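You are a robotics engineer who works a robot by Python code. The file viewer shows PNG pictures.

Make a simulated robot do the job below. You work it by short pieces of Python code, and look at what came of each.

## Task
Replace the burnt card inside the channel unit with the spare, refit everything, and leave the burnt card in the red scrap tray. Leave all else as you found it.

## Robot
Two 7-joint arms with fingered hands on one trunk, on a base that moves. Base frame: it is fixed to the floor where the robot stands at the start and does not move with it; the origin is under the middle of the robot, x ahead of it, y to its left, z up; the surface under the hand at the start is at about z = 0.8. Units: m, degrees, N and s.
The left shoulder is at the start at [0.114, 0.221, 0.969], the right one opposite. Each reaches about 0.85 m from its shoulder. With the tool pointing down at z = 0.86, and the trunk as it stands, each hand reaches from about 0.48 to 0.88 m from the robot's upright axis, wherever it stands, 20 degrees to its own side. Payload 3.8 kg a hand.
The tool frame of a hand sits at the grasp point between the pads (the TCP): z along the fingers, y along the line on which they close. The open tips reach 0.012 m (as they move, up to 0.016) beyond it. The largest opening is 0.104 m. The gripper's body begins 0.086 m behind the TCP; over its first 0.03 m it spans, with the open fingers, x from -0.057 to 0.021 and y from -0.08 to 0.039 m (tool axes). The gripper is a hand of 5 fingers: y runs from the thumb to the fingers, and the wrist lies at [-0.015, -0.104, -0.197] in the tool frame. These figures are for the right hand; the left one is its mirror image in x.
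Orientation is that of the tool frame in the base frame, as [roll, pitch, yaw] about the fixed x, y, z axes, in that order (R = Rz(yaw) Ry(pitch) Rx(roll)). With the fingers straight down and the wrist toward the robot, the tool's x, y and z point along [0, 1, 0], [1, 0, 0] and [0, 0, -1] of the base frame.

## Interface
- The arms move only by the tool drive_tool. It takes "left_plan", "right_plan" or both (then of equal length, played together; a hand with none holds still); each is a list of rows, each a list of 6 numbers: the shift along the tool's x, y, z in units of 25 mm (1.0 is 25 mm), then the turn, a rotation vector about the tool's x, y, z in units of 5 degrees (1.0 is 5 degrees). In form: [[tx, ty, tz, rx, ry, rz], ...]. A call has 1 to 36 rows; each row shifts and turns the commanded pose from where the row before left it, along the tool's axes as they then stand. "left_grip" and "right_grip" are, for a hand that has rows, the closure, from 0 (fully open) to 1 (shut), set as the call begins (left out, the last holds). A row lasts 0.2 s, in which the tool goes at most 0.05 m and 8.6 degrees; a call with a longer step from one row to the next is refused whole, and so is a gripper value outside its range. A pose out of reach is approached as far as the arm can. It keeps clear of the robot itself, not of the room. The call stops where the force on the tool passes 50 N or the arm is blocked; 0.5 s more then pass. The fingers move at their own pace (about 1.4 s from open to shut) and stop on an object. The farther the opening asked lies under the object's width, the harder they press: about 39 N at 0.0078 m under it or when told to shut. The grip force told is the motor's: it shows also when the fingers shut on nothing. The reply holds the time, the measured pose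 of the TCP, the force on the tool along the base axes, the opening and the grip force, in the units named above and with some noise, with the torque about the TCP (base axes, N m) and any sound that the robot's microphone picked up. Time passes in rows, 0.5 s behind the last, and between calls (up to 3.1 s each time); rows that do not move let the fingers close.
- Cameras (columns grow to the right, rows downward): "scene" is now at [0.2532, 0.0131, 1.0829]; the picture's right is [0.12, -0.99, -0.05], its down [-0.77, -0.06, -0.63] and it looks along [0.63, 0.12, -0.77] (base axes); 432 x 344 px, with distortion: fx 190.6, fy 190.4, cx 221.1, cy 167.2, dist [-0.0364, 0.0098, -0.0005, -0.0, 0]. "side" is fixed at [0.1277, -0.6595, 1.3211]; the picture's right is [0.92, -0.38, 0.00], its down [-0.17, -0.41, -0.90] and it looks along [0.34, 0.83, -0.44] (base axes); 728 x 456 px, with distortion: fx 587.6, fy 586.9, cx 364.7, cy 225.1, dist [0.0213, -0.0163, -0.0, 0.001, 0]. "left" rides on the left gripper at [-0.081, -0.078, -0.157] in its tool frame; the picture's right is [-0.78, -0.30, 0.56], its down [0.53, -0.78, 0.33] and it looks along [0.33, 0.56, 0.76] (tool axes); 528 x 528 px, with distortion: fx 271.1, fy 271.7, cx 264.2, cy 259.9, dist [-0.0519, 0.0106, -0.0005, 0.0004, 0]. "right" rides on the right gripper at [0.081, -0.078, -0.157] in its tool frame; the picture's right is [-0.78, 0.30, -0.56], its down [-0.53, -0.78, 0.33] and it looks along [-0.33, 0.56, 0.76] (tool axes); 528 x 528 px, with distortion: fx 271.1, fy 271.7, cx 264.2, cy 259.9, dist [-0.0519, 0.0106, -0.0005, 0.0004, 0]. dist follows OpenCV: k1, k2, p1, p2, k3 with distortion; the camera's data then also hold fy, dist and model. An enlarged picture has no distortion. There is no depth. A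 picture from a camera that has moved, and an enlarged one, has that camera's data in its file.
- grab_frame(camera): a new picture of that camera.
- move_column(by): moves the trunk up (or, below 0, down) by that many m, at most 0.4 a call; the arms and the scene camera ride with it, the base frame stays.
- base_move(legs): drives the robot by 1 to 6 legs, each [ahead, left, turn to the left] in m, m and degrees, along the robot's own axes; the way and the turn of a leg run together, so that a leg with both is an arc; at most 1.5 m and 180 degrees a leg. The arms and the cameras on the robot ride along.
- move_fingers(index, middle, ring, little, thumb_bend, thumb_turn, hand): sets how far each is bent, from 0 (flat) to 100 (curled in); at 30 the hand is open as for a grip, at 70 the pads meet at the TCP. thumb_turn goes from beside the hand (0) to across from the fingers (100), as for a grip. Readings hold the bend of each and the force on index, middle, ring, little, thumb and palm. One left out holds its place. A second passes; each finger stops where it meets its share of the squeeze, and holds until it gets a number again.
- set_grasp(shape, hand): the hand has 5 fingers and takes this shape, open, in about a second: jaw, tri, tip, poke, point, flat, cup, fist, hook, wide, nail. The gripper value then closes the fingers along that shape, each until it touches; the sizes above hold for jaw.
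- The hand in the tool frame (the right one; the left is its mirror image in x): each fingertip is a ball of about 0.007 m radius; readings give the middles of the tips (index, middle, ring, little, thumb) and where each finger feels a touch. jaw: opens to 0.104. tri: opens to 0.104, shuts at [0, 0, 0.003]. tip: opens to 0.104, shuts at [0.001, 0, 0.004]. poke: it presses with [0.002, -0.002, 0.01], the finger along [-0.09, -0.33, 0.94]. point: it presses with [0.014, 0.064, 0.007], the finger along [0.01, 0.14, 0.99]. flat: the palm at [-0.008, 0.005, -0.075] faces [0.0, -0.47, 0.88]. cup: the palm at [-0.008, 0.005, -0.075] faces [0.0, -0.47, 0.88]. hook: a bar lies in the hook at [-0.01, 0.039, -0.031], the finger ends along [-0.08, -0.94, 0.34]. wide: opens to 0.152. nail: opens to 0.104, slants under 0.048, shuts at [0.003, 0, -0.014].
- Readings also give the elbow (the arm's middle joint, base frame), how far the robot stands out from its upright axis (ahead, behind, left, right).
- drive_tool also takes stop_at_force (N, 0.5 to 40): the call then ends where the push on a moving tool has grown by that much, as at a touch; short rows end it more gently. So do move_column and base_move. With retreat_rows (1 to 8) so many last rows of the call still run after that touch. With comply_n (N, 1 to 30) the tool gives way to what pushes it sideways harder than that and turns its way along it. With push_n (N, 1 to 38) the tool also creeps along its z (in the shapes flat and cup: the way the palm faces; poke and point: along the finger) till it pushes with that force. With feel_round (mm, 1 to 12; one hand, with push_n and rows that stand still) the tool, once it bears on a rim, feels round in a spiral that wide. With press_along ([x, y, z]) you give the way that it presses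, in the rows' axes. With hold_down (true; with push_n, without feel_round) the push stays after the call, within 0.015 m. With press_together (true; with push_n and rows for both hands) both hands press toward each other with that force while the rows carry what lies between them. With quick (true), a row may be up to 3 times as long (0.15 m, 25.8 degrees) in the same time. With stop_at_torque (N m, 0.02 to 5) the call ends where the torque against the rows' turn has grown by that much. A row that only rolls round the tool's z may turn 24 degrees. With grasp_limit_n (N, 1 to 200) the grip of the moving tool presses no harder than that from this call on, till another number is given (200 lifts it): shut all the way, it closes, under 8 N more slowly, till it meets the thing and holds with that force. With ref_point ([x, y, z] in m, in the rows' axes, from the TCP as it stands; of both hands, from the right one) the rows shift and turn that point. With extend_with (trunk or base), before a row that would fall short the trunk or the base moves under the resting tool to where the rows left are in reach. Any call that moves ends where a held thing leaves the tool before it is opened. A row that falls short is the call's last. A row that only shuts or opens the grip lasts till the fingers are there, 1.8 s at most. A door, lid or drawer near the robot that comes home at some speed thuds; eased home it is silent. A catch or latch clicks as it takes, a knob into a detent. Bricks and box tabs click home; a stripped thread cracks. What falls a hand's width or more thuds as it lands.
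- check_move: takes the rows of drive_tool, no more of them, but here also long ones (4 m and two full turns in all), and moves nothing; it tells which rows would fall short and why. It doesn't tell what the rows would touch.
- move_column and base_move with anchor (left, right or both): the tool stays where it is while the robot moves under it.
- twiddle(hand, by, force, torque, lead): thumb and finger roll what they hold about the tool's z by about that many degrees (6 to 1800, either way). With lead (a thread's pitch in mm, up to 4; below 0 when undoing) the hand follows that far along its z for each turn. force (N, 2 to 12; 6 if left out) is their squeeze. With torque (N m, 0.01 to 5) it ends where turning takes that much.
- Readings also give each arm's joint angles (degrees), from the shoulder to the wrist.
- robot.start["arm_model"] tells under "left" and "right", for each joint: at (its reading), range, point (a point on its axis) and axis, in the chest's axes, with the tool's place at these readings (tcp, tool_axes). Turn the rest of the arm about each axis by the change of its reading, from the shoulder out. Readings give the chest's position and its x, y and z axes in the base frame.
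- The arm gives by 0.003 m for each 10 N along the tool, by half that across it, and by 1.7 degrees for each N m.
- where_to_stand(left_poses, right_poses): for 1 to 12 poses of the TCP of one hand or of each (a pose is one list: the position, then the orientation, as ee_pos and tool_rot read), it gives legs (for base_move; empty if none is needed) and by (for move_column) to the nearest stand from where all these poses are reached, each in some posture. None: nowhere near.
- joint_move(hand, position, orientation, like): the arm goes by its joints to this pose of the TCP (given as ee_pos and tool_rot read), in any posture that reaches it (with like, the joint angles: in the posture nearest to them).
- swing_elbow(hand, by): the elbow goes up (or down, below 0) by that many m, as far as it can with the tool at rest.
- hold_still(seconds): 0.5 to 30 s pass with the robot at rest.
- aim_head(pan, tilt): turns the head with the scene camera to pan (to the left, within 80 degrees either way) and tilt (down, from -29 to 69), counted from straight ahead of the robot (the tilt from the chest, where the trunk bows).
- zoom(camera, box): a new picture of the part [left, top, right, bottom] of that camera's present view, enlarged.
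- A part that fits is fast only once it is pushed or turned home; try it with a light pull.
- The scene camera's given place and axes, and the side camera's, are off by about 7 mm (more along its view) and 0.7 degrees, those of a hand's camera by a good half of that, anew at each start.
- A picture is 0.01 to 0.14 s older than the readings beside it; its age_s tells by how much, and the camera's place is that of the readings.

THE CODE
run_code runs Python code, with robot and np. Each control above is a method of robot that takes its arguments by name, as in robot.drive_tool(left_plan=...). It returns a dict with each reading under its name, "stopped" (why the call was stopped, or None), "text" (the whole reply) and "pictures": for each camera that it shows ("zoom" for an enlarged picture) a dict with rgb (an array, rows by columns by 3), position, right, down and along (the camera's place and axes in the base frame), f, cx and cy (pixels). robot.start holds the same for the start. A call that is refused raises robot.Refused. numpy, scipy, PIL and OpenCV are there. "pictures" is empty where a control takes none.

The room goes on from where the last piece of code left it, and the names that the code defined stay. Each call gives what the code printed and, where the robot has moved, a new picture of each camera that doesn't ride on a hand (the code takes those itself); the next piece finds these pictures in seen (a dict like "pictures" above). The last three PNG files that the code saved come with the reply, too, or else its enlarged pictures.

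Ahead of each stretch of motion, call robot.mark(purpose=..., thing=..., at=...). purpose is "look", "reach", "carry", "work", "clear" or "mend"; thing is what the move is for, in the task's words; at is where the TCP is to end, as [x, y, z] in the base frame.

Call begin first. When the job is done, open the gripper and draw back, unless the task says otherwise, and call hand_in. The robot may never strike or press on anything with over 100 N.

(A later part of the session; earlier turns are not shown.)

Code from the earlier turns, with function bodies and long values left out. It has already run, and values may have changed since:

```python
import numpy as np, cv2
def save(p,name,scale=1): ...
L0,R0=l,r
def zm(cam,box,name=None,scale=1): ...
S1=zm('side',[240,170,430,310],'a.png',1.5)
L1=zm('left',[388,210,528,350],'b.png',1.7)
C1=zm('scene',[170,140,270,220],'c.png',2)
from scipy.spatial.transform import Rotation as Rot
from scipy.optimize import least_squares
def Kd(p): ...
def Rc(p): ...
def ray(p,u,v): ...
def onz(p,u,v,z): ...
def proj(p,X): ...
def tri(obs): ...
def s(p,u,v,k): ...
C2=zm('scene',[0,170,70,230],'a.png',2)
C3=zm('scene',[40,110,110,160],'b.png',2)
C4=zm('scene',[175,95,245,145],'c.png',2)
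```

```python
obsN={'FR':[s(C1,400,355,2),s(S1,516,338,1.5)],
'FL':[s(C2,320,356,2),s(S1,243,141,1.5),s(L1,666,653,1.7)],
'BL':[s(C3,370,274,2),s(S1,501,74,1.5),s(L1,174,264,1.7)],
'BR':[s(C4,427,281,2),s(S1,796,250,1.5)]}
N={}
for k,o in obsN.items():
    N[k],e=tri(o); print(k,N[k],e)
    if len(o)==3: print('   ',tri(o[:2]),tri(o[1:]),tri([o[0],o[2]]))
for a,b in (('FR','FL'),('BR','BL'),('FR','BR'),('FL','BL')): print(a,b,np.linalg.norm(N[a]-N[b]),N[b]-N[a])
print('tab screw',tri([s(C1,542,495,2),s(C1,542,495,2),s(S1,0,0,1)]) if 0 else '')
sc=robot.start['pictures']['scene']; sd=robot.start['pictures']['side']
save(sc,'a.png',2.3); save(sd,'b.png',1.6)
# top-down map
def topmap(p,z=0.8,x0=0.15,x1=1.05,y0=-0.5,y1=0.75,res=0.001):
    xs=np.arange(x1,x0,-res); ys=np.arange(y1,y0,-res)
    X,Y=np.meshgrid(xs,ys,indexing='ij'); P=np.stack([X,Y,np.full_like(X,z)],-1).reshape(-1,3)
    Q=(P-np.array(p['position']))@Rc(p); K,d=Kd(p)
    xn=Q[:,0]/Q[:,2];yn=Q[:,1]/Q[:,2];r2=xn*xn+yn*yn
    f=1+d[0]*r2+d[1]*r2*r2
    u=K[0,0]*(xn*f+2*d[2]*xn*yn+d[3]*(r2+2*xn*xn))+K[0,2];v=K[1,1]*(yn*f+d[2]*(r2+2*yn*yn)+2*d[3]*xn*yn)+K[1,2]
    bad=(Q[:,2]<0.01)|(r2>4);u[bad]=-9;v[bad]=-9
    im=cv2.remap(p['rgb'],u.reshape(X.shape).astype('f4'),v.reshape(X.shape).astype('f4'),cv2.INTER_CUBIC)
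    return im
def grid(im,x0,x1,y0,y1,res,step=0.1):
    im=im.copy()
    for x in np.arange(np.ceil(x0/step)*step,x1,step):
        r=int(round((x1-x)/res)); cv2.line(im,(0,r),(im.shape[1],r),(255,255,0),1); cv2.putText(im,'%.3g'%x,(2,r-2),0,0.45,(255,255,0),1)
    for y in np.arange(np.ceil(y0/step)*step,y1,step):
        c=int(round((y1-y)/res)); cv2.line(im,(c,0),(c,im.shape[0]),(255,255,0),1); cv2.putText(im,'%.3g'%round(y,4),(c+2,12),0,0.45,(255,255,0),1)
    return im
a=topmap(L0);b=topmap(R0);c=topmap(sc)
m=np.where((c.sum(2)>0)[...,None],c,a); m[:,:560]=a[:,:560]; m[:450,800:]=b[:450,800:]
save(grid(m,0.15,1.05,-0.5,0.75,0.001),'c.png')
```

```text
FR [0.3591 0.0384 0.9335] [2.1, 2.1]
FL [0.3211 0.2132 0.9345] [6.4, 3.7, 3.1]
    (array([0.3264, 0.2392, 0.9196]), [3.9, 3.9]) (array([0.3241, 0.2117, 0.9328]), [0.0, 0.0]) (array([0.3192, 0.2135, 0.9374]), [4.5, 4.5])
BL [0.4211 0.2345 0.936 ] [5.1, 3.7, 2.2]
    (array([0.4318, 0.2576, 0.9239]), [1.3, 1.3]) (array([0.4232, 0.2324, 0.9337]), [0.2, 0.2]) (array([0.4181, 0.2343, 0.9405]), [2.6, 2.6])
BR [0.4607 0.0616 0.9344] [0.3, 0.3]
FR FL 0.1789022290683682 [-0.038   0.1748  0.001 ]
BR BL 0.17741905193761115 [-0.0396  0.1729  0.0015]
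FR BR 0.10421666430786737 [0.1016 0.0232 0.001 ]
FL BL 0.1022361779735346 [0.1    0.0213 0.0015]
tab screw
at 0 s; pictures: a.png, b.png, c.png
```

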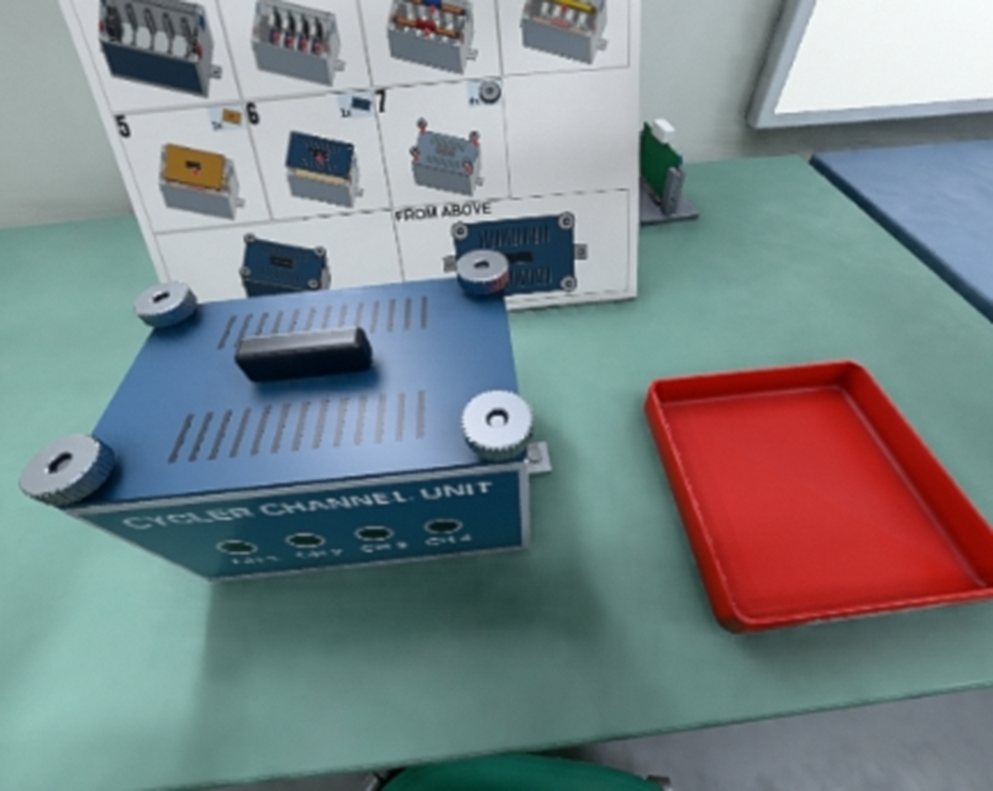

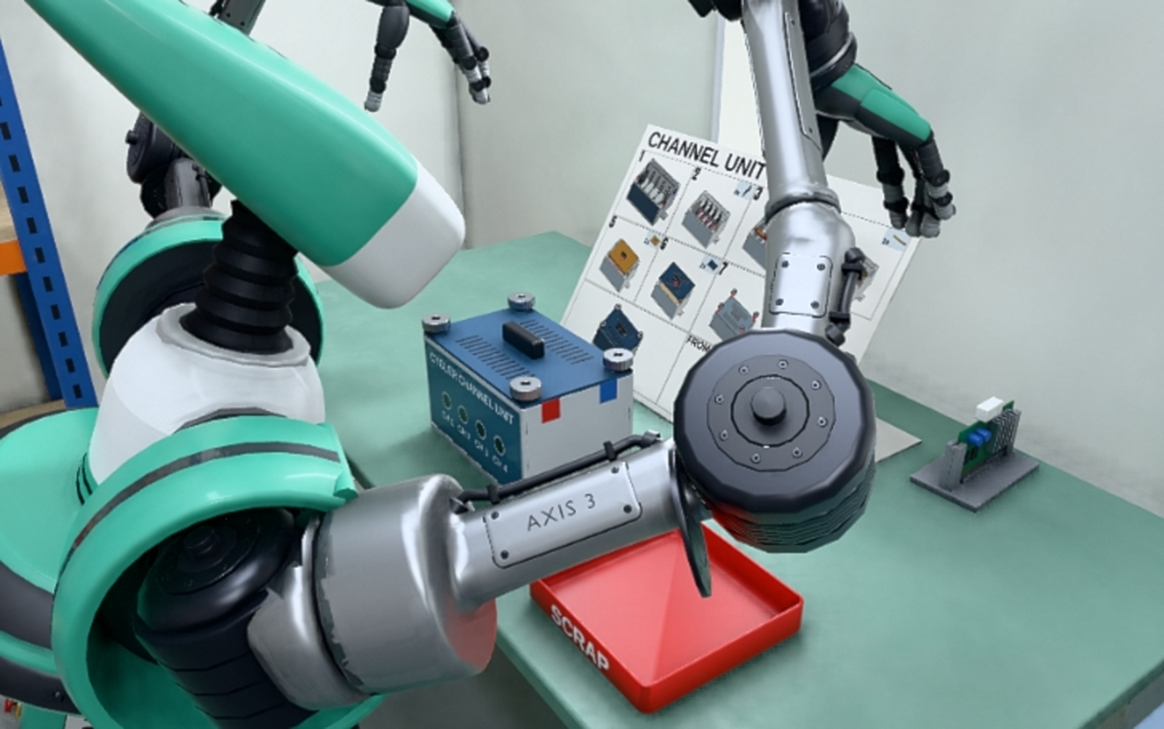

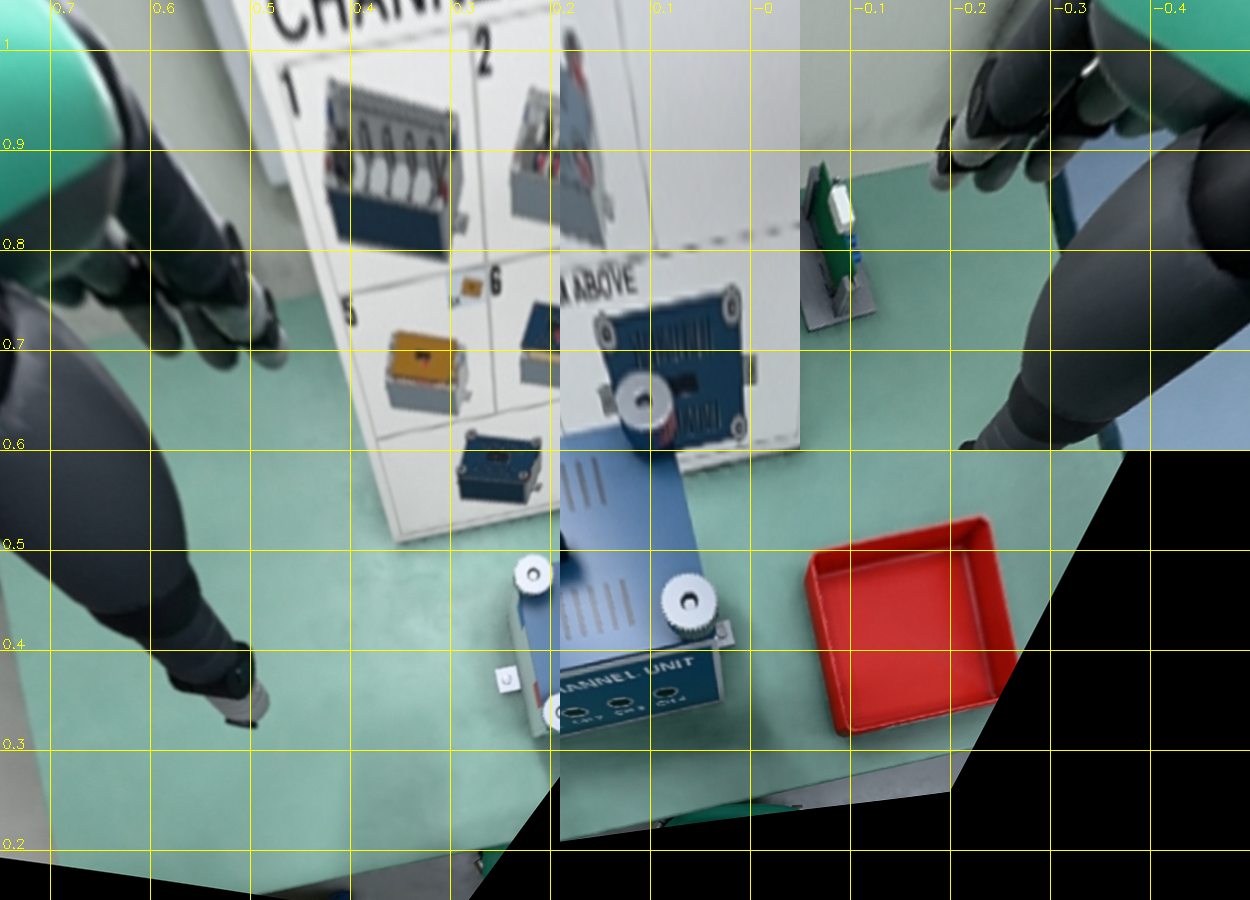

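```python
YAW=12.5; U0=np.array([0.391,0.136,0])
def Rz(a): return Rot.from_euler('z',a,degrees=True).as_matrix()
def W(u,v,z): return U0+Rz(YAW)@np.array([u,v,z])
def UV(P): return Rz(YAW).T@(np.array(P)-U0)
def pose(u,v,z,a=0): return list(np.round(W(u,v,z),4))+[180,0,90+YAW+a]
S2=zm('side',[550,235,670,325]); R2=zm('right',[175,200,265,290])
for nm,a,b in (('tab near-left',(480,124),(531,386)),('tab near right',(520,145),(589,402)),('tab far left',(547,86),(553,237)),('tab far right',(590,102),(609,255)),('card near top',(411,230),(498,607)),('card far top',(628,101),(564,123)),('base nr',(473,542),(503,819)),('base nl',(209,410),(143,722))):
    X,e=tri([s(S2,*a,1.3),s(R2,*b,1.7)]); print(nm,X,UV(X),e)
def ws(l,r):
    kw={}
    if l: kw['left_poses']=l
    if r: kw['right_poses']=r
    o=robot.where_to_stand(**kw); print(o['text'])
Lp=[pose(-.052,.089,.93),pose(.052,.089,.93),pose(0,0,.93),pose(0,0,1.0),pose(-0.035,0,.87),pose(0,.25,.81),pose(0,.45,.82)]
Rp=[pose(-.052,-.089,.93),pose(.052,-.089,.93),pose(0,0.05,.88,90),pose(0,-0.05,1.0,90),pose(-.03,-.3,.85,90)]
ws(Lp,Rp)
ws(Lp,Rp+[pose(.334,-.296,.88,90),pose(.334,-.296,.95,90)])
ws(None,[pose(.334,-.296,.88,90),pose(.334,-.296,.95,90)])
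ws(Lp,Rp[:2]+[pose(.334,-.296,.88,0),pose(.334,-.296,.95,0)])
```

```text
tab near-left [ 0.7717 -0.0753  0.8814] [ 0.326  -0.2887  0.8814] [2.7, 2.7]
tab near right [ 0.7756 -0.0852  0.8805] [ 0.3276 -0.2992  0.8805] [1.9, 1.9]
tab far left [ 0.8    -0.067   0.8813] [ 0.3554 -0.2867  0.8813] [2.6, 2.6]
tab far right [ 0.8037 -0.077   0.8814] [ 0.3568 -0.2973  0.8814] [2.4, 2.4]
card near top [ 0.7407 -0.0903  0.868 ] [ 0.2924 -0.2966  0.868 ] [2.8, 2.8]
card far top [ 0.8337 -0.062   0.8676] [ 0.3894 -0.2891  0.8676] [2.5, 2.5]
base nr [ 0.7408 -0.1255  0.8048] [ 0.2849 -0.331   0.8048] [2.8, 2.8]
base nl [ 0.7204 -0.059   0.8053] [ 0.2794 -0.2617  0.8053] [3.3, 3.3]
legs: [[-0.075, 0.0, 0.0], [0.0, 0.0, 15.0]]
by: 0.0
legs: None
by: None
legs: [[0.075, -0.075, 0.0], [0.0, 0.0, 60.0]]
by: 0.1
legs: [[0.0, -0.075, 0.0], [0.0, 0.0, 30.0]]
by: 0.1
at 0 s; pictures: scene, side, 022_zoom.png, 023_zoom.png
```

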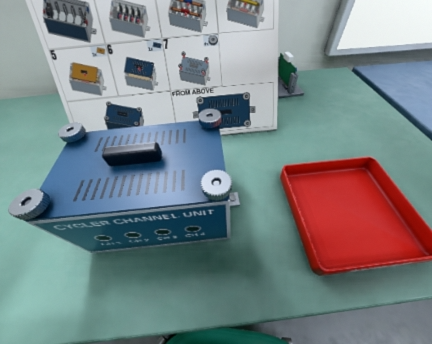

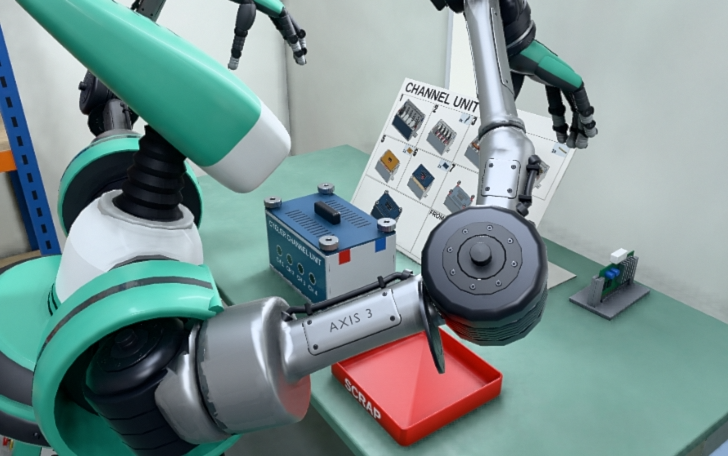

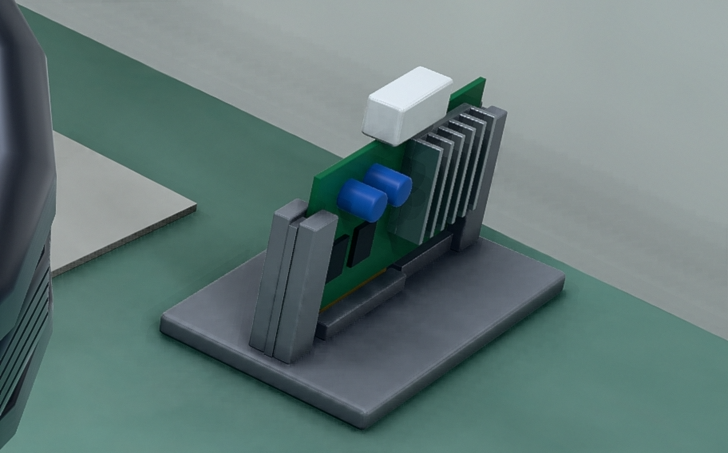

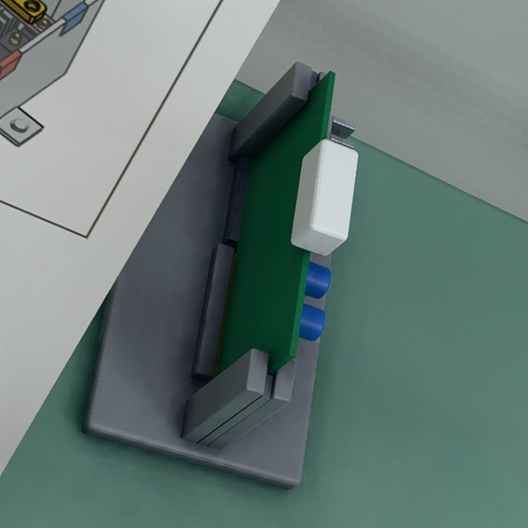

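```python
AM=robot.start['arm_model']
def fk(side,q,full=False):
    m=AM[side]; R=np.eye(3); t=np.zeros(3); pts=[]
    for i in range(7):
        a=np.array(m['axis'][i]);a=a/np.linalg.norm(a);p=np.array(m['point'][i])
        pts.append(R@p+t)
        Ri=Rot.from_rotvec(a*np.radians(q[i]-m['at'][i])).as_matrix()
        t=R@(p-Ri@p)+t; R=R@Ri
    T=np.array(m['tool_axes']).T
    return (R@np.array(m['tcp'])+t,R@T,pts) if full else (R@np.array(m['tcp'])+t,R@T)
def Re(e): return Rot.from_euler('xyz',e,degrees=True).as_matrix()
st=robot.start
CP=np.array(st['chest position']);CA=np.array(st['chest axes']).T
for sd_ in('left','right'):
    p,R=fk(sd_,st[sd_+'_joint angles']); print(CP+CA@p,st[sd_+'_ee_pos'],Rot.from_matrix(CA@R).as_euler('xyz',degrees=True))
def ik(side,P,R,cp,ca,q0=None):
    m=AM[side];rg=np.array(m['range']);pc=ca.T@(np.array(P)-cp);Rc_=ca.T@R
    mid=rg.mean(1);half=(rg[:,1]-rg[:,0])/2
    def f(q):
        p,Rr=fk(side,q)
        return np.r_[(p-pc)*1000,Rot.from_matrix(Rc_.T@Rr).as_rotvec()*300,0.6*((q-mid)/half)**4]
    q0=np.clip(np.array(m['at'] if q0 is None else q0),rg[:,0]+1,rg[:,1]-1)
    r=least_squares(f,q0,bounds=(rg[:,0],rg[:,1]),max_nfev=60,x_scale=50)
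    return r.x,np.linalg.norm(r.fun[:6]),np.min(half-abs(r.x-mid)),cp+ca@fk(side,r.x,True)[2][3]
def Rt(a=0,tilt=0,tx=0): return Re([180,0,90+YAW+a])@Re([tx,tilt,0])
def chest(u,v,h,by,pitch=21.6):
    b=W(u,v,0);Rb=Rz(YAW+h)
    return b+Rb@np.array([0.0746,0,0.9835+by]),Rb@Re([0,pitch,0])
print(UV([0,0,0]))
T=[('left',W(-.052,.089,.93),Rt()),('left',W(0,0,.93),Rt()),('left',W(-.035,0,1.0),Rt()),('left',W(0,.25,.81),Rt()),('left',W(.0,.45,.81),Rt()),
('right',W(-.052,-.089,.93),Rt()),('right',W(0,0.05,.88),Rt(90)),('right',W(0,-0.05,1.0),Rt(90)),('right',W(-.03,-.3,.85),Rt(90)),('right',W(.341,-.293,.875),Rt(90)),('right',W(.341,-.293,.96),Rt(90)),('right',W(.341,-.293,.875),Rt(90,-15)),('right',W(.341,-.293,.875),Rt(0))]
for stand in((-.55,-.03,0,.12),(-.48,-.05,0,.12),(-.40,-.12,10,.12)):
    cp,ca=chest(*stand);print(stand)
    for sd_,P,R in T:
        q,e,mg,el=ik(sd_,P,R,cp,ca); print('  ',sd_,UV(P),np.round(q),round(e,1),round(mg),UV(el),np.round(Rz(YAW).T@R[:,2],2))
```

```text
[0.3662 0.3571 1.1248] [0.3658, 0.3569, 1.1243] [-179.9776    0.0137   89.9353]
[ 0.5915 -0.0742  1.0811] [0.592, -0.0748, 1.0805] [179.9436   0.0506  89.9957]
[-0.4112 -0.0481  0.    ]
(-0.55, -0.03, 0, 0.12)
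   left [-0.052  0.089  0.93 ] [-29. 129.  58. 134.  69. -68.  87.] 0.0 10 [-0.2718  0.402   1.2068] [ 0. -0. -1.]
   left [0.   0.   0.93] [-46. 147.  74. 116.  68. -75.  88.] 0.0 0 [-0.1948  0.3272  1.1798] [ 0. -0. -1.]
   left [-0.035  0.     1.   ] [-37. 145.  78. 120.  79. -80.  86.] 0.0 2 [-0.2177  0.3341  1.2192] [ 0. -0. -1.]
   left [0.   0.25 0.81] [ 64.  76. -54. 122.  48. -61.  51.] 0.0 22 [-0.3622  0.4685  1.0317] [ 0. -0. -1.]
   left [-0.    0.45  0.81] [ 11.  65.  16. 101.  64. -62.   4.] 0.0 43 [-0.4317  0.4594  0.9705] [ 0. -0. -1.]
   right [-0.052 -0.089  0.93 ] [ 128.   43.  -98.  129. -116.   83.  -91.] 0.0 15 [-0.2123 -0.4277  1.1508] [ 0. -0. -1.]
   right [-0.    0.05  0.88] [ 135.   21. -119.  108.  -90.   26. -172.] 92.3 0 [-0.174  -0.3316  1.1877] [-0.  0. -1.]
   right [ 0.   -0.05  1.  ] [ 117.   39.  -79.  116.  -90.   66. -172.] 133.1 0 [-0.1949 -0.412   1.1201] [-0.  0. -1.]
   right [-0.03 -0.3   0.85] [ 147.   57. -147.  129. -118.   27. -172.] 193.2 0 [-0.2847 -0.4881  1.1688] [-0.  0. -1.]
   right [ 0.341 -0.293  0.875] [ 110.   15. -147.    6. -164.  -75. -108.] 161.5 0 [-0.153  -0.3119  1.0582] [-0.  0. -1.]
   right [ 0.341 -0.293  0.96 ] [ 116.   15. -147.    5. -164.  -81. -103.] 166.4 0 [-0.1514 -0.3122  1.0871] [-0.  0. -1.]
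   right [ 0.341 -0.293  0.875] [ 111.   15. -147.    8. -164.  -67. -117.] 116.8 0 [-0.1527 -0.3118  1.0607] [ 0.26  0.   -0.97]
   right [ 0.341 -0.293  0.875] [ 110.   14.  -96.   18.  -90.   45. -172.] 47.7 0 [-0.1478 -0.2908  1.0794] [ 0. -0. -1.]
(-0.48, -0.05, 0, 0.12)
   left [-0.052  0.089  0.93 ] [-34. 120.  67. 144.  71. -77.  86.] 20.0 0 [-0.223   0.4109  1.1753] [ 0. -0. -1.]
   left [0.   0.   0.93] [-40. 141.  71. 132.  69. -77.  96.] 0.0 6 [-0.1496  0.3333  1.1983] [ 0. -0. -1.]
   left [-0.035  0.     1.   ] [-28. 139.  77. 134.  84. -80.  94.] 0.0 8 [-0.1804  0.3389  1.2394] [ 0. -0. -1.]
   left [0.   0.25 0.81] [  3.  62.  10. 135.  42. -71.  37.] 0.0 9 [-0.3836  0.4317  0.9551] [ 0. -0. -1.]
   left [-0.    0.45  0.81] [  4.  44.  37. 110.  57. -77. -10.] 0.0 34 [-0.4044  0.3881  0.8949] [ 0. -0. -1.]
   right [-0.052 -0.089  0.93 ] [ 130.   39.  -97.  139. -113.   89.  -78.] 0.0 5 [-0.1338 -0.4304  1.1645] [ 0. -0. -1.]
   right [-0.    0.05  0.88] [ 129.   23. -110.  113.  -90.   35. -172.] 56.9 0 [-0.0984 -0.3573  1.1651] [-0.  0. -1.]
   right [ 0.   -0.05  1.  ] [ 105.   35.  -62.  121.  -90.   79. -172.] 91.3 0 [-0.1141 -0.4165  1.0714] [-0.  0. -1.]
   right [-0.03 -0.3   0.85] [ 151.   60. -147.  140. -114.   34. -172.] 172.4 0 [-0.228  -0.5152  1.1721] [-0.  0. -1.]
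   right [ 0.341 -0.293  0.875] [ 109.   14. -147.    2. -164.  -83. -105.] 111.1 0 [-0.0828 -0.3252  1.0494] [-0.  0. -1.]
   right [ 0.341 -0.293  0.96 ] [ 115.   14. -147.    2. -164.  -89. -100.] 116.9 0 [-0.0803 -0.3263  1.0832] [-0.  0. -1.]
   right [ 0.341 -0.293  0.875] [ 109.   14. -147.    3. -164.  -76. -115.] 67.3 0 [-0.0826 -0.3245  1.0496] [ 0.26  0.   -0.97]
   right [ 0.341 -0.293  0.875] [ 110.   23.  -91.   37. -100.   52. -162.] 0.0 10 [-0.0885 -0.3591  1.083 ] [ 0. -0. -1.]
(-0.4, -0.12, 10, 0.12)
   left [-0.052  0.089  0.93 ] [-37. 115.  74. 144.  79. -76.  71.] 59.3 0 [-0.2425  0.3887  1.1592] [ 0. -0. -1.]
   left [0.   0.   0.93] [-35. 137.  71. 144.  70. -74.  95.] 0.8 0 [-0.164   0.3273  1.2109] [ 0. -0. -1.]
   left [-0.035  0.     1.   ] [-21. 135.  77. 144.  91. -75.  90.] 7.7 0 [-0.2059  0.3276  1.2526] [ 0. -0. -1.]
   left [0.   0.25 0.81] [  1.  45.  18. 138.  45. -77.  14.] 0.0 6 [-0.4084  0.3205  0.8932] [ 0. -0. -1.]
   left [-0.    0.45  0.81] [  3.  52.  34. 106.  67. -72. -17.] 0.0 38 [-0.4     0.3473  0.9217] [ 0. -0. -1.]
   right [-0.052 -0.089  0.93 ] [ 156.   21. -106.  144.  -92.   82.  -50.] 10.0 0 [-0.0331 -0.3607  1.2801] [ 0. -0. -1.]
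   right [-0.    0.05  0.88] [ 118.   28.  -98.  117.  -94.   47. -168.] 0.0 4 [ 0.0339 -0.3811  1.114 ] [-0.  0. -1.]
   right [ 0.   -0.05  1.  ] [  93.   37.  -51.  128.  -90.   84. -172.] 12.3 0 [ 0.0123 -0.4324  1.0302] [-0.  0. -1.]
   right [-0.03 -0.3   0.85] [ 150.   65. -147.  144. -106.   40. -172.] 144.0 0 [-0.0848 -0.5501  1.157 ] [-0.  0. -1.]
   right [ 0.341 -0.293  0.875] [ 143.   49. -147.  103. -114.   10. -172.] 210.6 0 [-0.0315 -0.493   1.1736] [-0.  0. -1.]
   right [ 0.341 -0.293  0.96 ] [ 155.   50. -147.  108. -105.   18. -172.] 232.9 0 [-0.0532 -0.4986  1.2085] [-0.  0. -1.]
   right [ 0.341 -0.293  0.875] [ 141.   52. -147.   99. -127.    3. -172.] 156.5 0 [-0.0348 -0.5022  1.1619] [ 0.26  0.   -0.97]
   right [ 0.341 -0.293  0.875] [  99.   55.  -76.   88. -123.   67. -133.] 0.0 39 [-0.0272 -0.5045  1.0558] [ 0. -0. -1.]
at 0 s; pictures: none, as the robot has not moved
```

```python
rng=np.random.default_rng(0)
def ikall(side,P,R,cp,ca,n=10):
    rg=np.array(AM[side]['range']);out=[]
    for i in range(n):
        q,e,mg,el=ik(side,P,R,cp,ca,rg[:,0]+(rg[:,1]-rg[:,0])*rng.uniform(.15,.85,7))
        if e<1 and not any(np.abs(q-o[0]).max()<35 for o in out): out.append((q,mg,el))
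    return sorted(out,key=lambda o:-o[1])
import time;t0=time.time()
cp,ca=chest(-.57,-.03,0,.12)
for sd_,P,a in (('right',W(0,0.05,.88),90),('right',W(0,0.0,.88),90),('right',W(0,0.0,.88),0),('right',W(-.05,-.09,.93),0),('right',W(-.05,-.09,.93),45),('right',W(-.05,-.09,.93),-45),('left',W(0,0.0,.88),-90),('left',W(0,0.0,.88),0)):
    print(sd_,UV(P),a)
    for q,mg,el in ikall(sd_,P,Rt(a),cp,ca): print('     ',np.round(q),round(mg),np.round(UV(el),2))
print(time.time()-t0)
```

```text
right [-0.    0.05  0.88] 90
      [ 131.   15. -118.   80.  -38.   43.  130.] 29 [-0.18 -0.3   1.17]
      [ 94.  17. -68.  80. -90.  71. 147.] 25 [-0.18 -0.31  1.01]
      [ 76.   4. -40.  80.  65. -91. -38.] 24 [-0.21 -0.25  0.94]
right [0.   0.   0.88] 90
      [ 96.  26. -72.  86.  97. -70. -36.] 45 [-0.19 -0.36  1.03]
      [107.  28. -86.  86. -72.  61. 142.] 30 [-0.19 -0.36  1.07]
right [0.   0.   0.88] 0
      [ 117.   22.  -97.  105. -124.   80.  -92.] 35 [-0.18 -0.33  1.11]
      [112.  23. -92. 105.  53. -84.  85.] 31 [-0.18 -0.34  1.09]
      [  56.   -7.  -36.  105.   -8. -107.   34.] 8 [-0.28 -0.2   0.86]
right [-0.05 -0.09  0.93] 0
      [104.  41. -76. 125.  54. -95.  78.] 19 [-0.22 -0.42  1.06]
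      [ -40.  140.   69.  125. -111.   73.  -90.] 7 [-0.24 -0.42  1.2 ]
      [-39. 141.  69. 125.  69. -73.  90.] 6 [-0.24 -0.41  1.2 ]
right [-0.05 -0.09  0.93] 45
      [104.  52. -75. 122.  75. -66.  26.] 22 [-0.26 -0.46  1.07]
      [ 102.   52.  -73.  122. -105.   67. -155.] 17 [-0.26 -0.46  1.06]
      [  62.   25.  -28.  122.   51. -100.    9.] 15 [-0.26 -0.36  0.9 ]
right [-0.05 -0.09  0.93] -45
      [ 141.   22. -112.  112.  -96.   95.  -50.] 20 [-0.21 -0.33  1.22]
      [ 139.   23. -110.  112.   82.  -97.  130.] 18 [-0.21 -0.34  1.21]
left [0.   0.   0.88] -90
      [ 93.  35. -66.  90.  98. -73. -41.] 42 [-0.21  0.33  1.02]
      [ 98.  36. -74.  90. -77.  69. 138.] 34 [-0.21  0.34  1.04]
      [ 130.   34. -117.   90.  -43.   49.  125.] 30 [-0.21  0.33  1.16]
      [-55. 145.  70.  90. 130. -51. -51.] 2 [-0.21  0.34  1.14]
      [-52. 146.  65.  90. -46.  50. 126.] 1 [-0.21  0.33  1.15]
left [0.   0.   0.88] 0
      [ 79.  26. -58. 112.  31. -99.  62.] 16 [-0.22  0.3   0.95]
      [  47.  -12.  -24.  112.  164.  106. -163.] 0 [-0.31  0.12  0.84]
      [-59. 147.  78. 112.  58. -75.  86.] 0 [-0.2   0.33  1.13]
17.753530263900757
at 0 s; pictures: none, as the robot has not moved
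```

```python
for i in range(4):
    g=robot.grab_frame(camera='left'); print({k:v for k,v in g.items() if k in('clock','left_ee_pos','left_tool_rot','robot x, y, heading')},g['pictures']['left']['position'],g['pictures']['left']['along'])
print(g['text']); print(g.keys())
print('floor thing',UV(onz(L0,715/1.7,880/1.7,0.05)),UV(onz(L0,715/1.7,880/1.7,0.3)))
print('rack',UV(onz(sd,50,255,0.0)),UV(onz(sd,50,255,0.5)))
print('sheet TR',UV(tri([s(R0,425,258,1.7),s(sd,922,193,1.6)])[0]),'BR',UV(tri([s(R0,243,573,1.7),s(sc,637,297,2.3)])[0]))
print('sheet TL',UV(tri([s(L0,365,272,1.7),s(sd,650,125,1.6)])[0]),'BL',UV(onz(L0,577/1.7,470/1.7,0.802)))
for q in ((655,380),(857,363),(727,622)): print('tray',UV(onz(sc,q[0]/2.3,q[1]/2.3,0.825)))
for q in ((530,587),(706,524),(803,598),(645,688)): print('tray side',UV(onz(sd,q[0]/1.6,q[1]/1.6,0.825)))
for q in ((427,895),(330,620),(615,895),(895,715)): print('table edge',UV(onz(L0,q[0]/1.7,q[1]/1.7,0.8)))
for q in ((520,470),(490,890),(400,380),(490,420)): print('table edge R',UV(onz(R0,q[0]/1.7,q[1]/1.7,0.8)))
# keep sharp tiles of the start views for later measuring
def tiles(cam,boxes): return [zm(cam,b) for b in boxes]
T0={'scene':tiles('scene',[[20,100,140,230],[120,100,250,230],[140,0,290,140],[30,0,170,120]]),
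    'side':tiles('side',[[255,175,405,290],[345,70,505,230]]),
    'left':tiles('left',[[388,210,528,350],[400,80,528,208],[230,115,380,265]]),
    'right':tiles('right',[[0,210,150,360],[100,110,260,270]])}
save(sc,'a.png')
```

```text
{} [0.2879 0.2738 1.2821] [ 0.5554  0.3344 -0.7614]
{} [0.2879 0.2738 1.2821] [ 0.5554  0.3344 -0.7614]
{} [0.2879 0.2738 1.2821] [ 0.5554  0.3344 -0.7614]
{} [0.2879 0.2738 1.2821] [ 0.5554  0.3344 -0.7614]
taken
dict_keys(['stopped', 'text', 'taken', 'pictures'])
floor thing [-0.3348  0.5672  0.05  ] [-0.2812  0.4839  0.3   ]
rack [-0.2609  2.0394  0.    ] [-0.3246  0.9952  0.5   ]
sheet TR [ 0.2928 -0.2149  1.0786] BR [ 0.1532 -0.2223  0.8133]
sheet TL [0.3036 0.188  1.0679] BL [0.1586 0.1854 0.802 ]
tray [ 0.0412 -0.208   0.825 ]
tray [ 0.0369 -0.3661  0.825 ]
tray [-0.1239 -0.1958  0.825 ]
tray side [-0.1248 -0.2089  0.825 ]
tray side [ 0.0465 -0.2261  0.825 ]
tray side [ 0.0442 -0.3424  0.825 ]
tray side [-0.1156 -0.345   0.825 ]
table edge [-0.0807  0.5839  0.8   ]
table edge [0.2421 0.5822 0.8   ]
table edge [-0.1518  0.398   0.8   ]
table edge [-0.1504  0.1352  0.8   ]
table edge R [ 0.3674 -0.5256  0.8   ]
table edge R [-0.0776 -0.5202  0.8   ]
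table edge R [ 0.4174 -0.3264  0.8   ]
table edge R [ 0.422  -0.4674  0.8   ]
at 0 s; pictures: a.png
```

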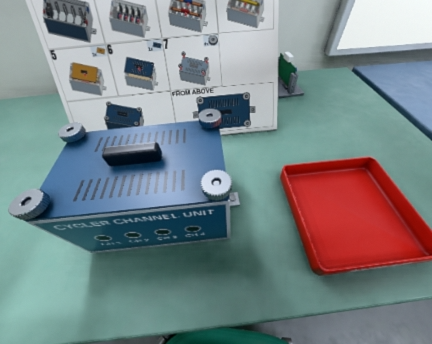

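```python
zm('left',[340,400,528,528],'a.png',1.3)
zm('side',[0,0,330,456],'b.png',1.3)
```

```text
at 0 s; pictures: a.png, b.png
```

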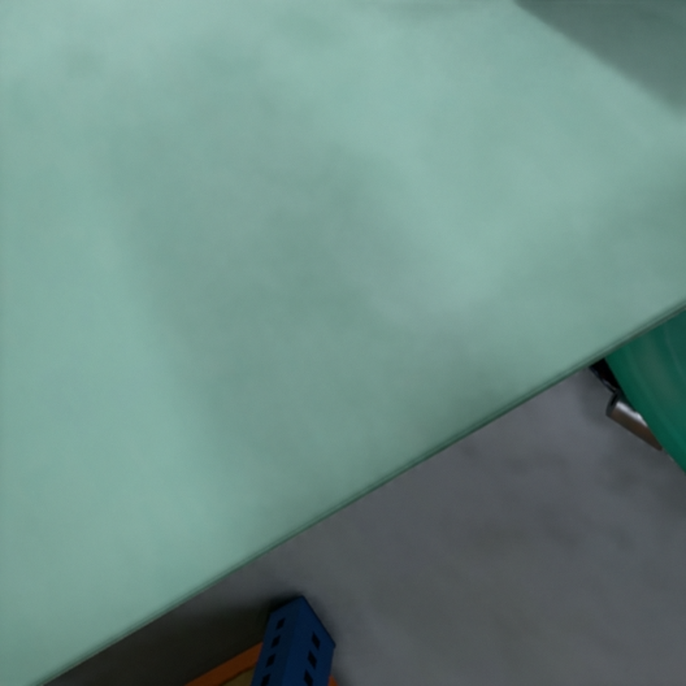

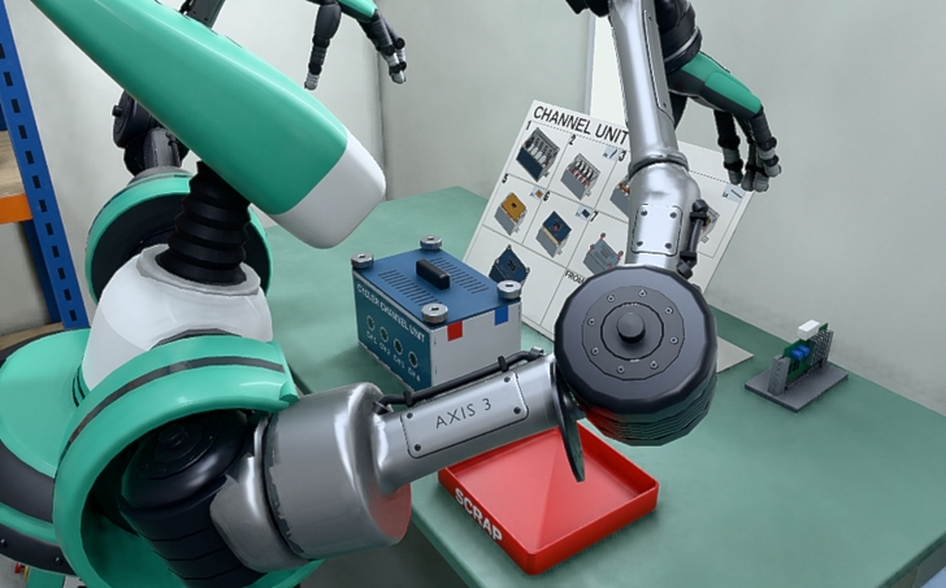

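```python
Z=zm('left',[340,400,528,528])
for q in ((302,597),(335,645),(270,615)): print('foot',UV(onz(Z,q[0]/1.3,q[1]/1.3,0.0)))
Z2=zm('side',[0,0,130,290],'a.png',1.5)
for px in ((0,-5),(5,20),(35,150),(62,250),(48,252),(20,160)):
    o,r=ray(sd,*px); o=UV(o); r=Rz(YAW).T@r
    print(px,[np.round(o+r*(v-o[1])/r[1],3) for v in (0.58,0.65)])
print(UV(st['left_elbow']),UV(st['right_elbow']))
```

```text
foot [-0.3314  0.5605  0.    ]
foot [-0.3688  0.56   -0.    ]
foot [-0.3307  0.5987  0.    ]
(0, -5) [array([-0.318,  0.58 ,  1.221]), array([-0.312,  0.65 ,  1.216])]
(5, 20) [array([-0.32 ,  0.58 ,  1.179]), array([-0.314,  0.65 ,  1.171])]
(35, 150) [array([-0.327,  0.58 ,  0.932]), array([-0.321,  0.65 ,  0.911])]
(62, 250) [array([-0.325,  0.58 ,  0.703]), array([-0.32,  0.65,  0.67])]
(48, 252) [array([-0.352,  0.58 ,  0.707]), array([-0.348,  0.65 ,  0.674])]
(20, 160) [array([-0.357,  0.58 ,  0.917]), array([-0.353,  0.65 ,  0.895])]
[-0.1952  0.4162  1.0596] [-0.1145 -0.4382  1.0694]
at 0 s; pictures: a.png
```

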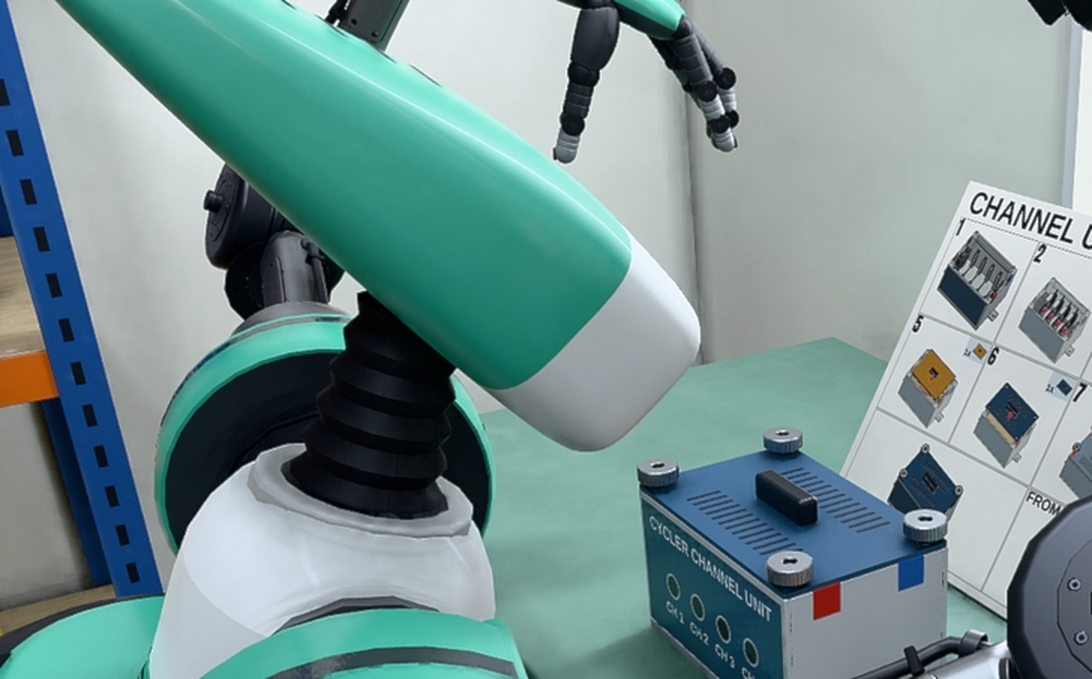

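```python
ST=dict(robot.start); LOG=[]
def upd(o,show=True):
    global ST
    ST={**ST,**{k:v for k,v in o.items() if k!='pictures'}}; LOG.append({k:v for k,v in o.items() if k!='pictures'})
    if show: print(o['text'])
    return o
robot.mark(purpose='reach',thing='thumb nuts of the channel unit',at=[float(x) for x in W(-.052,.089,1.0)])
o=upd(robot.base_move(legs=[[-0.144,-0.056,12.4]]))
if o['stopped'] is None:
    o=upd(robot.move_column(by=0.15,anchor='both'))
print(UV(ST['robot x, y, heading'][:2]+[0]),UV(ST['left_ee_pos']),UV(ST['right_ee_pos']),UV(ST['chest position']))
```

```text
clock: 2.0
left_ee_pos: [0.145, 0.3552, 1.1249]
left_tool_rot: [-179.9, 0.0, 102.3]
left_contact_force: [-0.3, -0.2, -0.7]
left_ft_torque: [-0.01, 0.01, 0.02]
left_finger_gap: 0.1036
left_finger_force: 0.0
left_shape: jaw
left_bend: [30.0, 30.0, 30.0, 30.0, 30.0, 97.0]
left_finger forces: [0.0, 0.0, 0.0, 0.1, 0.0, 0.1]
left_fingertips: [[-0.0062, 0.0584, 0.0029], [0.0109, 0.0598, 0.0035], [0.0275, 0.0605, -0.0001], [0.0423, 0.0576, -0.019], [-0.0004, -0.059, 0.0024]]
left_joint angles: [36.4, 103.2, 48.3, 108.5, 110.8, -109.4, 29.9]
left_elbow: [-0.1343, 0.4413, 1.0603]
right_ee_pos: [0.4579, -0.0155, 1.0806]
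right_tool_rot: [-179.8, 0.0, 102.4]
right_contact_force: [0.4, 0.5, -0.8]
right_ft_torque: [0.02, -0.01, 0.02]
right_finger_gap: 0.1035
right_finger_force: 0.0
right_shape: jaw
right_bend: [30.0, 30.0, 30.0, 30.0, 30.0, 97.0]
right_finger forces: [0.0, 0.1, 0.1, 0.0, 0.1, 0.0]
right_fingertips: [[0.0056, 0.0576, 0.0028], [-0.0107, 0.0591, 0.004], [-0.0281, 0.0583, 0.0], [-0.0429, 0.0571, -0.0193], [-0.0006, -0.0587, 0.0023]]
right_joint angles: [130.1, 24.2, -60.2, 83.7, -110.2, 109.0, -128.4]
right_elbow: [0.2947, -0.2997, 1.0723]
trunk travel left (down, up): [-0.075, 0.381]
robot x, y, heading: [-0.1364, -0.0652, 12.5]
stands out: [0.668, 0.37, 0.571, 0.396]
chest position: [-0.0608, -0.0528, 0.9836]
chest axes: [[0.9076, 0.199, -0.3696], [-0.2142, 0.9768, -0.0002], [0.361, 0.0793, 0.9292]]
head pan, tilt: [7.6, 29.1]
clock: 5.0
left_ee_pos: [0.1465, 0.3567, 1.1249]
left_tool_rot: [-179.9, 0.0, 102.3]
left_contact_force: [0.8, -0.7, 0.3]
left_ft_torque: [0.0, 0.01, -0.02]
left_finger_gap: 0.1036
left_finger_force: 0.1
left_shape: jaw
left_bend: [30.0, 30.0, 30.0, 30.0, 30.0, 97.0]
left_finger forces: [0.0, 0.1, 0.0, 0.0, 0.1, 0.0]
left_fingertips: [[-0.0062, 0.0584, 0.0029], [0.0109, 0.0598, 0.0035], [0.0275, 0.0605, -0.0001], [0.0423, 0.0576, -0.019], [-0.0004, -0.059, 0.0024]]
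left_joint angles: [19.2, 70.9, 35.7, 130.9, 82.2, -107.5, 29.7]
left_elbow: [-0.1569, 0.4356, 1.0754]
right_ee_pos: [0.4572, -0.0162, 1.0796]
right_tool_rot: [-179.9, 0.0, 102.4]
right_contact_force: [0.5, -0.2, 0.0]
right_ft_torque: [-0.01, 0.02, 0.02]
right_finger_gap: 0.1039
right_finger_force: 0.1
right_shape: jaw
right_bend: [30.0, 30.0, 30.0, 30.0, 30.0, 97.0]
right_finger forces: [0.0, 0.1, 0.0, 0.0, 0.0, 0.0]
right_fingertips: [[0.0056, 0.0576, 0.0028], [-0.0107, 0.0591, 0.004], [-0.0281, 0.0583, 0.0], [-0.0429, 0.0571, -0.0193], [-0.0006, -0.0587, 0.0023]]
right_joint angles: [101.1, 31.1, -72.6, 91.9, -118.6, 89.4, -123.5]
right_elbow: [0.2438, -0.3441, 1.169]
trunk travel left (down, up): [-0.225, 0.231]
robot x, y, heading: [-0.1364, -0.0651, 12.5]
stands out: [0.667, 0.37, 0.577, 0.422]
chest position: [-0.1258, -0.0686, 1.152]
chest axes: [[0.967, 0.212, -0.1412], [-0.2142, 0.9768, -0.0001], [0.1379, 0.0303, 0.99]]
head pan, tilt: [7.6, 29.1]
[-0.5584 -0.0822  0.    ] [-0.1909  0.2684  1.1249] [ 0.0317 -0.1629  1.0796] [-0.5488 -0.0879  1.152 ]
at 5 s; pictures: scene, side
```

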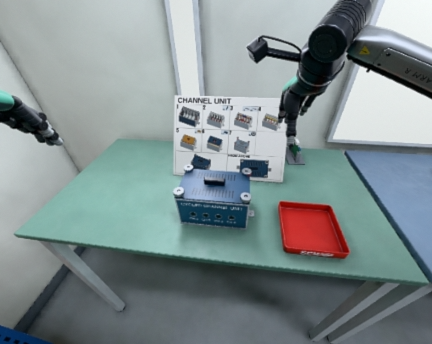

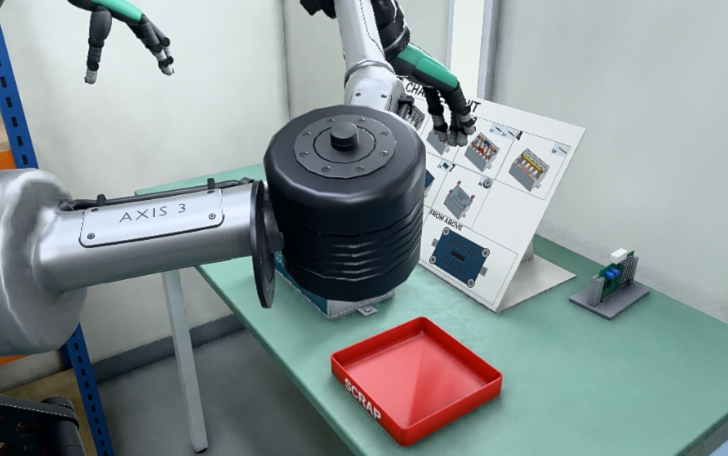

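```python
def gf(cam,name=None,scale=1):
    p=robot.grab_frame(camera=cam)['pictures'][cam]; p['cam']=cam
    if name: save(p,name,scale)
    return p
def zm(cam,box,name=None,scale=1):
    p=robot.zoom(camera=cam,box=[int(round(b)) for b in box])['pictures']['zoom']; p['cam']=cam
    if name: save(p,name,scale)
    return p
def zat(cam,X,half,name=None,scale=1):
    "zoom round a world point; half in source pixels"
    p=robot.grab_frame(camera=cam)['pictures'][cam]; u,v=proj(p,X)[0]; h,w=p['rgb'].shape[:2]
    hx=half*w/h if w>h else half
    u=min(max(u,hx),w-hx); v=min(max(v,half),h-half)
    return zm(cam,[u-hx,v-half,u+hx,v+half],name,scale)
La=gf('left','a.png',1.5); Ra=gf('right','b.png',1.5)
Ca=zat('scene',W(0,0,.9),40,'c.png',2.2)
for k,p in(('left',La),('right',Ra)):
    R=Re(ST[k+'_tool_rot']); print(R.T@(p['position']-np.array(ST[k+'_ee_pos'])),R.T@p['along'])
print(UV(Ca['position']))
```

```text
[-0.0809 -0.0809 -0.1569] [0.3345 0.5573 0.76  ]
[ 0.0829 -0.0778 -0.1581] [-0.3356  0.5554  0.7608]
[-0.4003 -0.075   1.2897]
at 5 s; pictures: a.png, b.png, c.png
```

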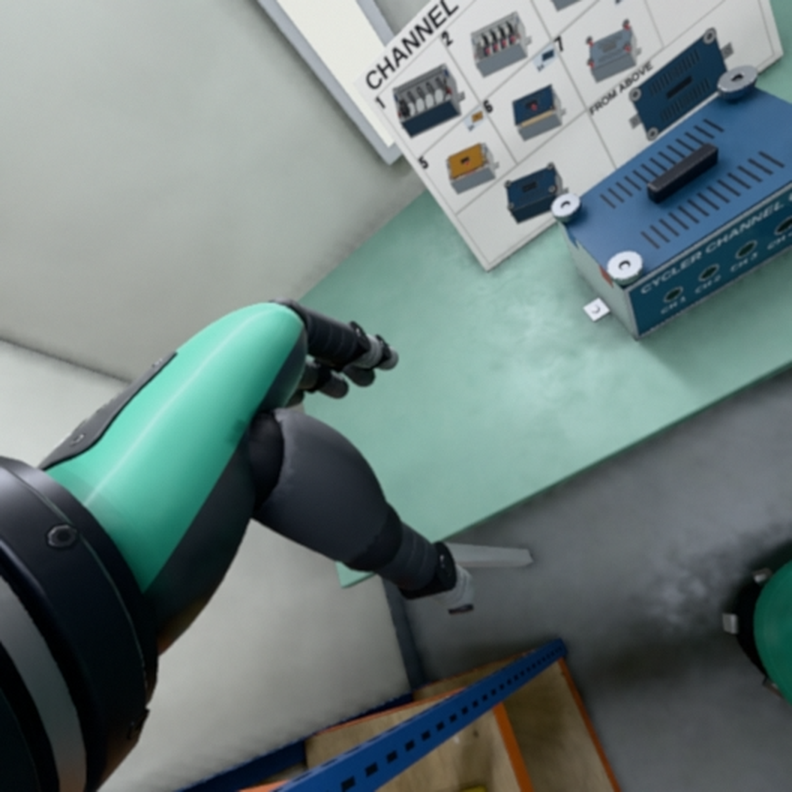

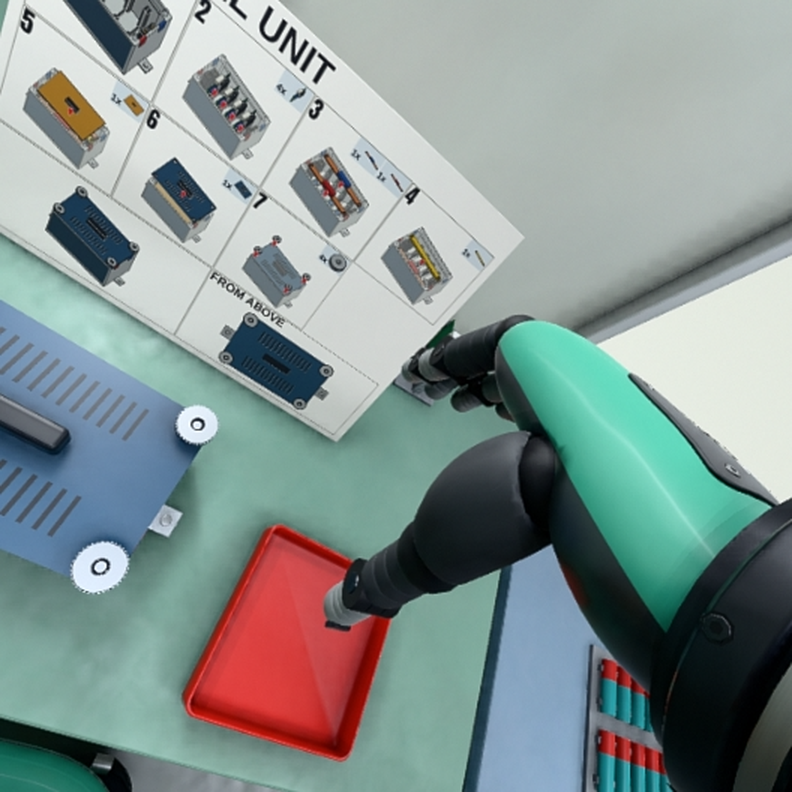

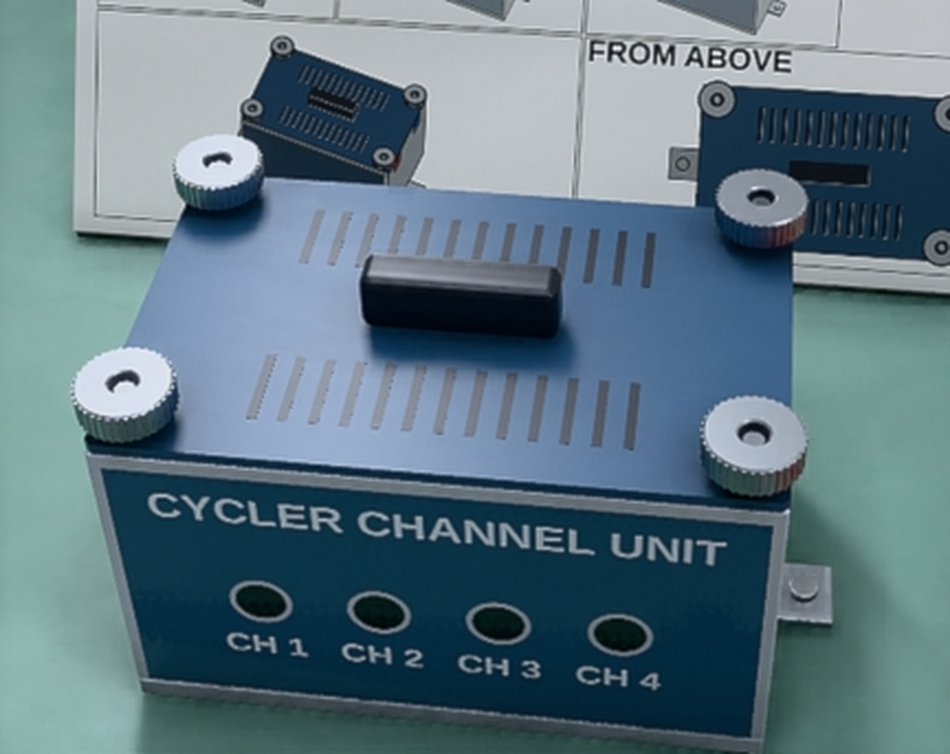

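```python
La1=zm('left',[360,25,528,193],'a.png',1.8)
Ra1=zm('right',[0,240,170,410],'b.png',1.8)
save(T0['scene'][1],'c.png',2.2)
def tcp_from_cam(side,p):
    m=np.array([-.081 if side=='left' else .081,-.078,-.157]); sg=1 if side=='left' else -1
    return p['position']-Re(ST[side+'_tool_rot'])@m
for k,p in(('left',La),('right',Ra)):
    CP=np.array(ST['chest position']);CA=np.array(ST['chest axes']).T
    print(tcp_from_cam(k,p),ST[k+'_ee_pos'],CP+CA@fk(k,ST[k+'_joint angles'])[0])
```

```text
[0.1437 0.3562 1.1248] [0.1465, 0.3567, 1.1249] [0.1442 0.3561 1.1242]
[ 0.457  -0.0143  1.0807] [0.4572, -0.0162, 1.0796] [ 0.4564 -0.0166  1.0794]
at 5 s; pictures: a.png, b.png, c.png
```

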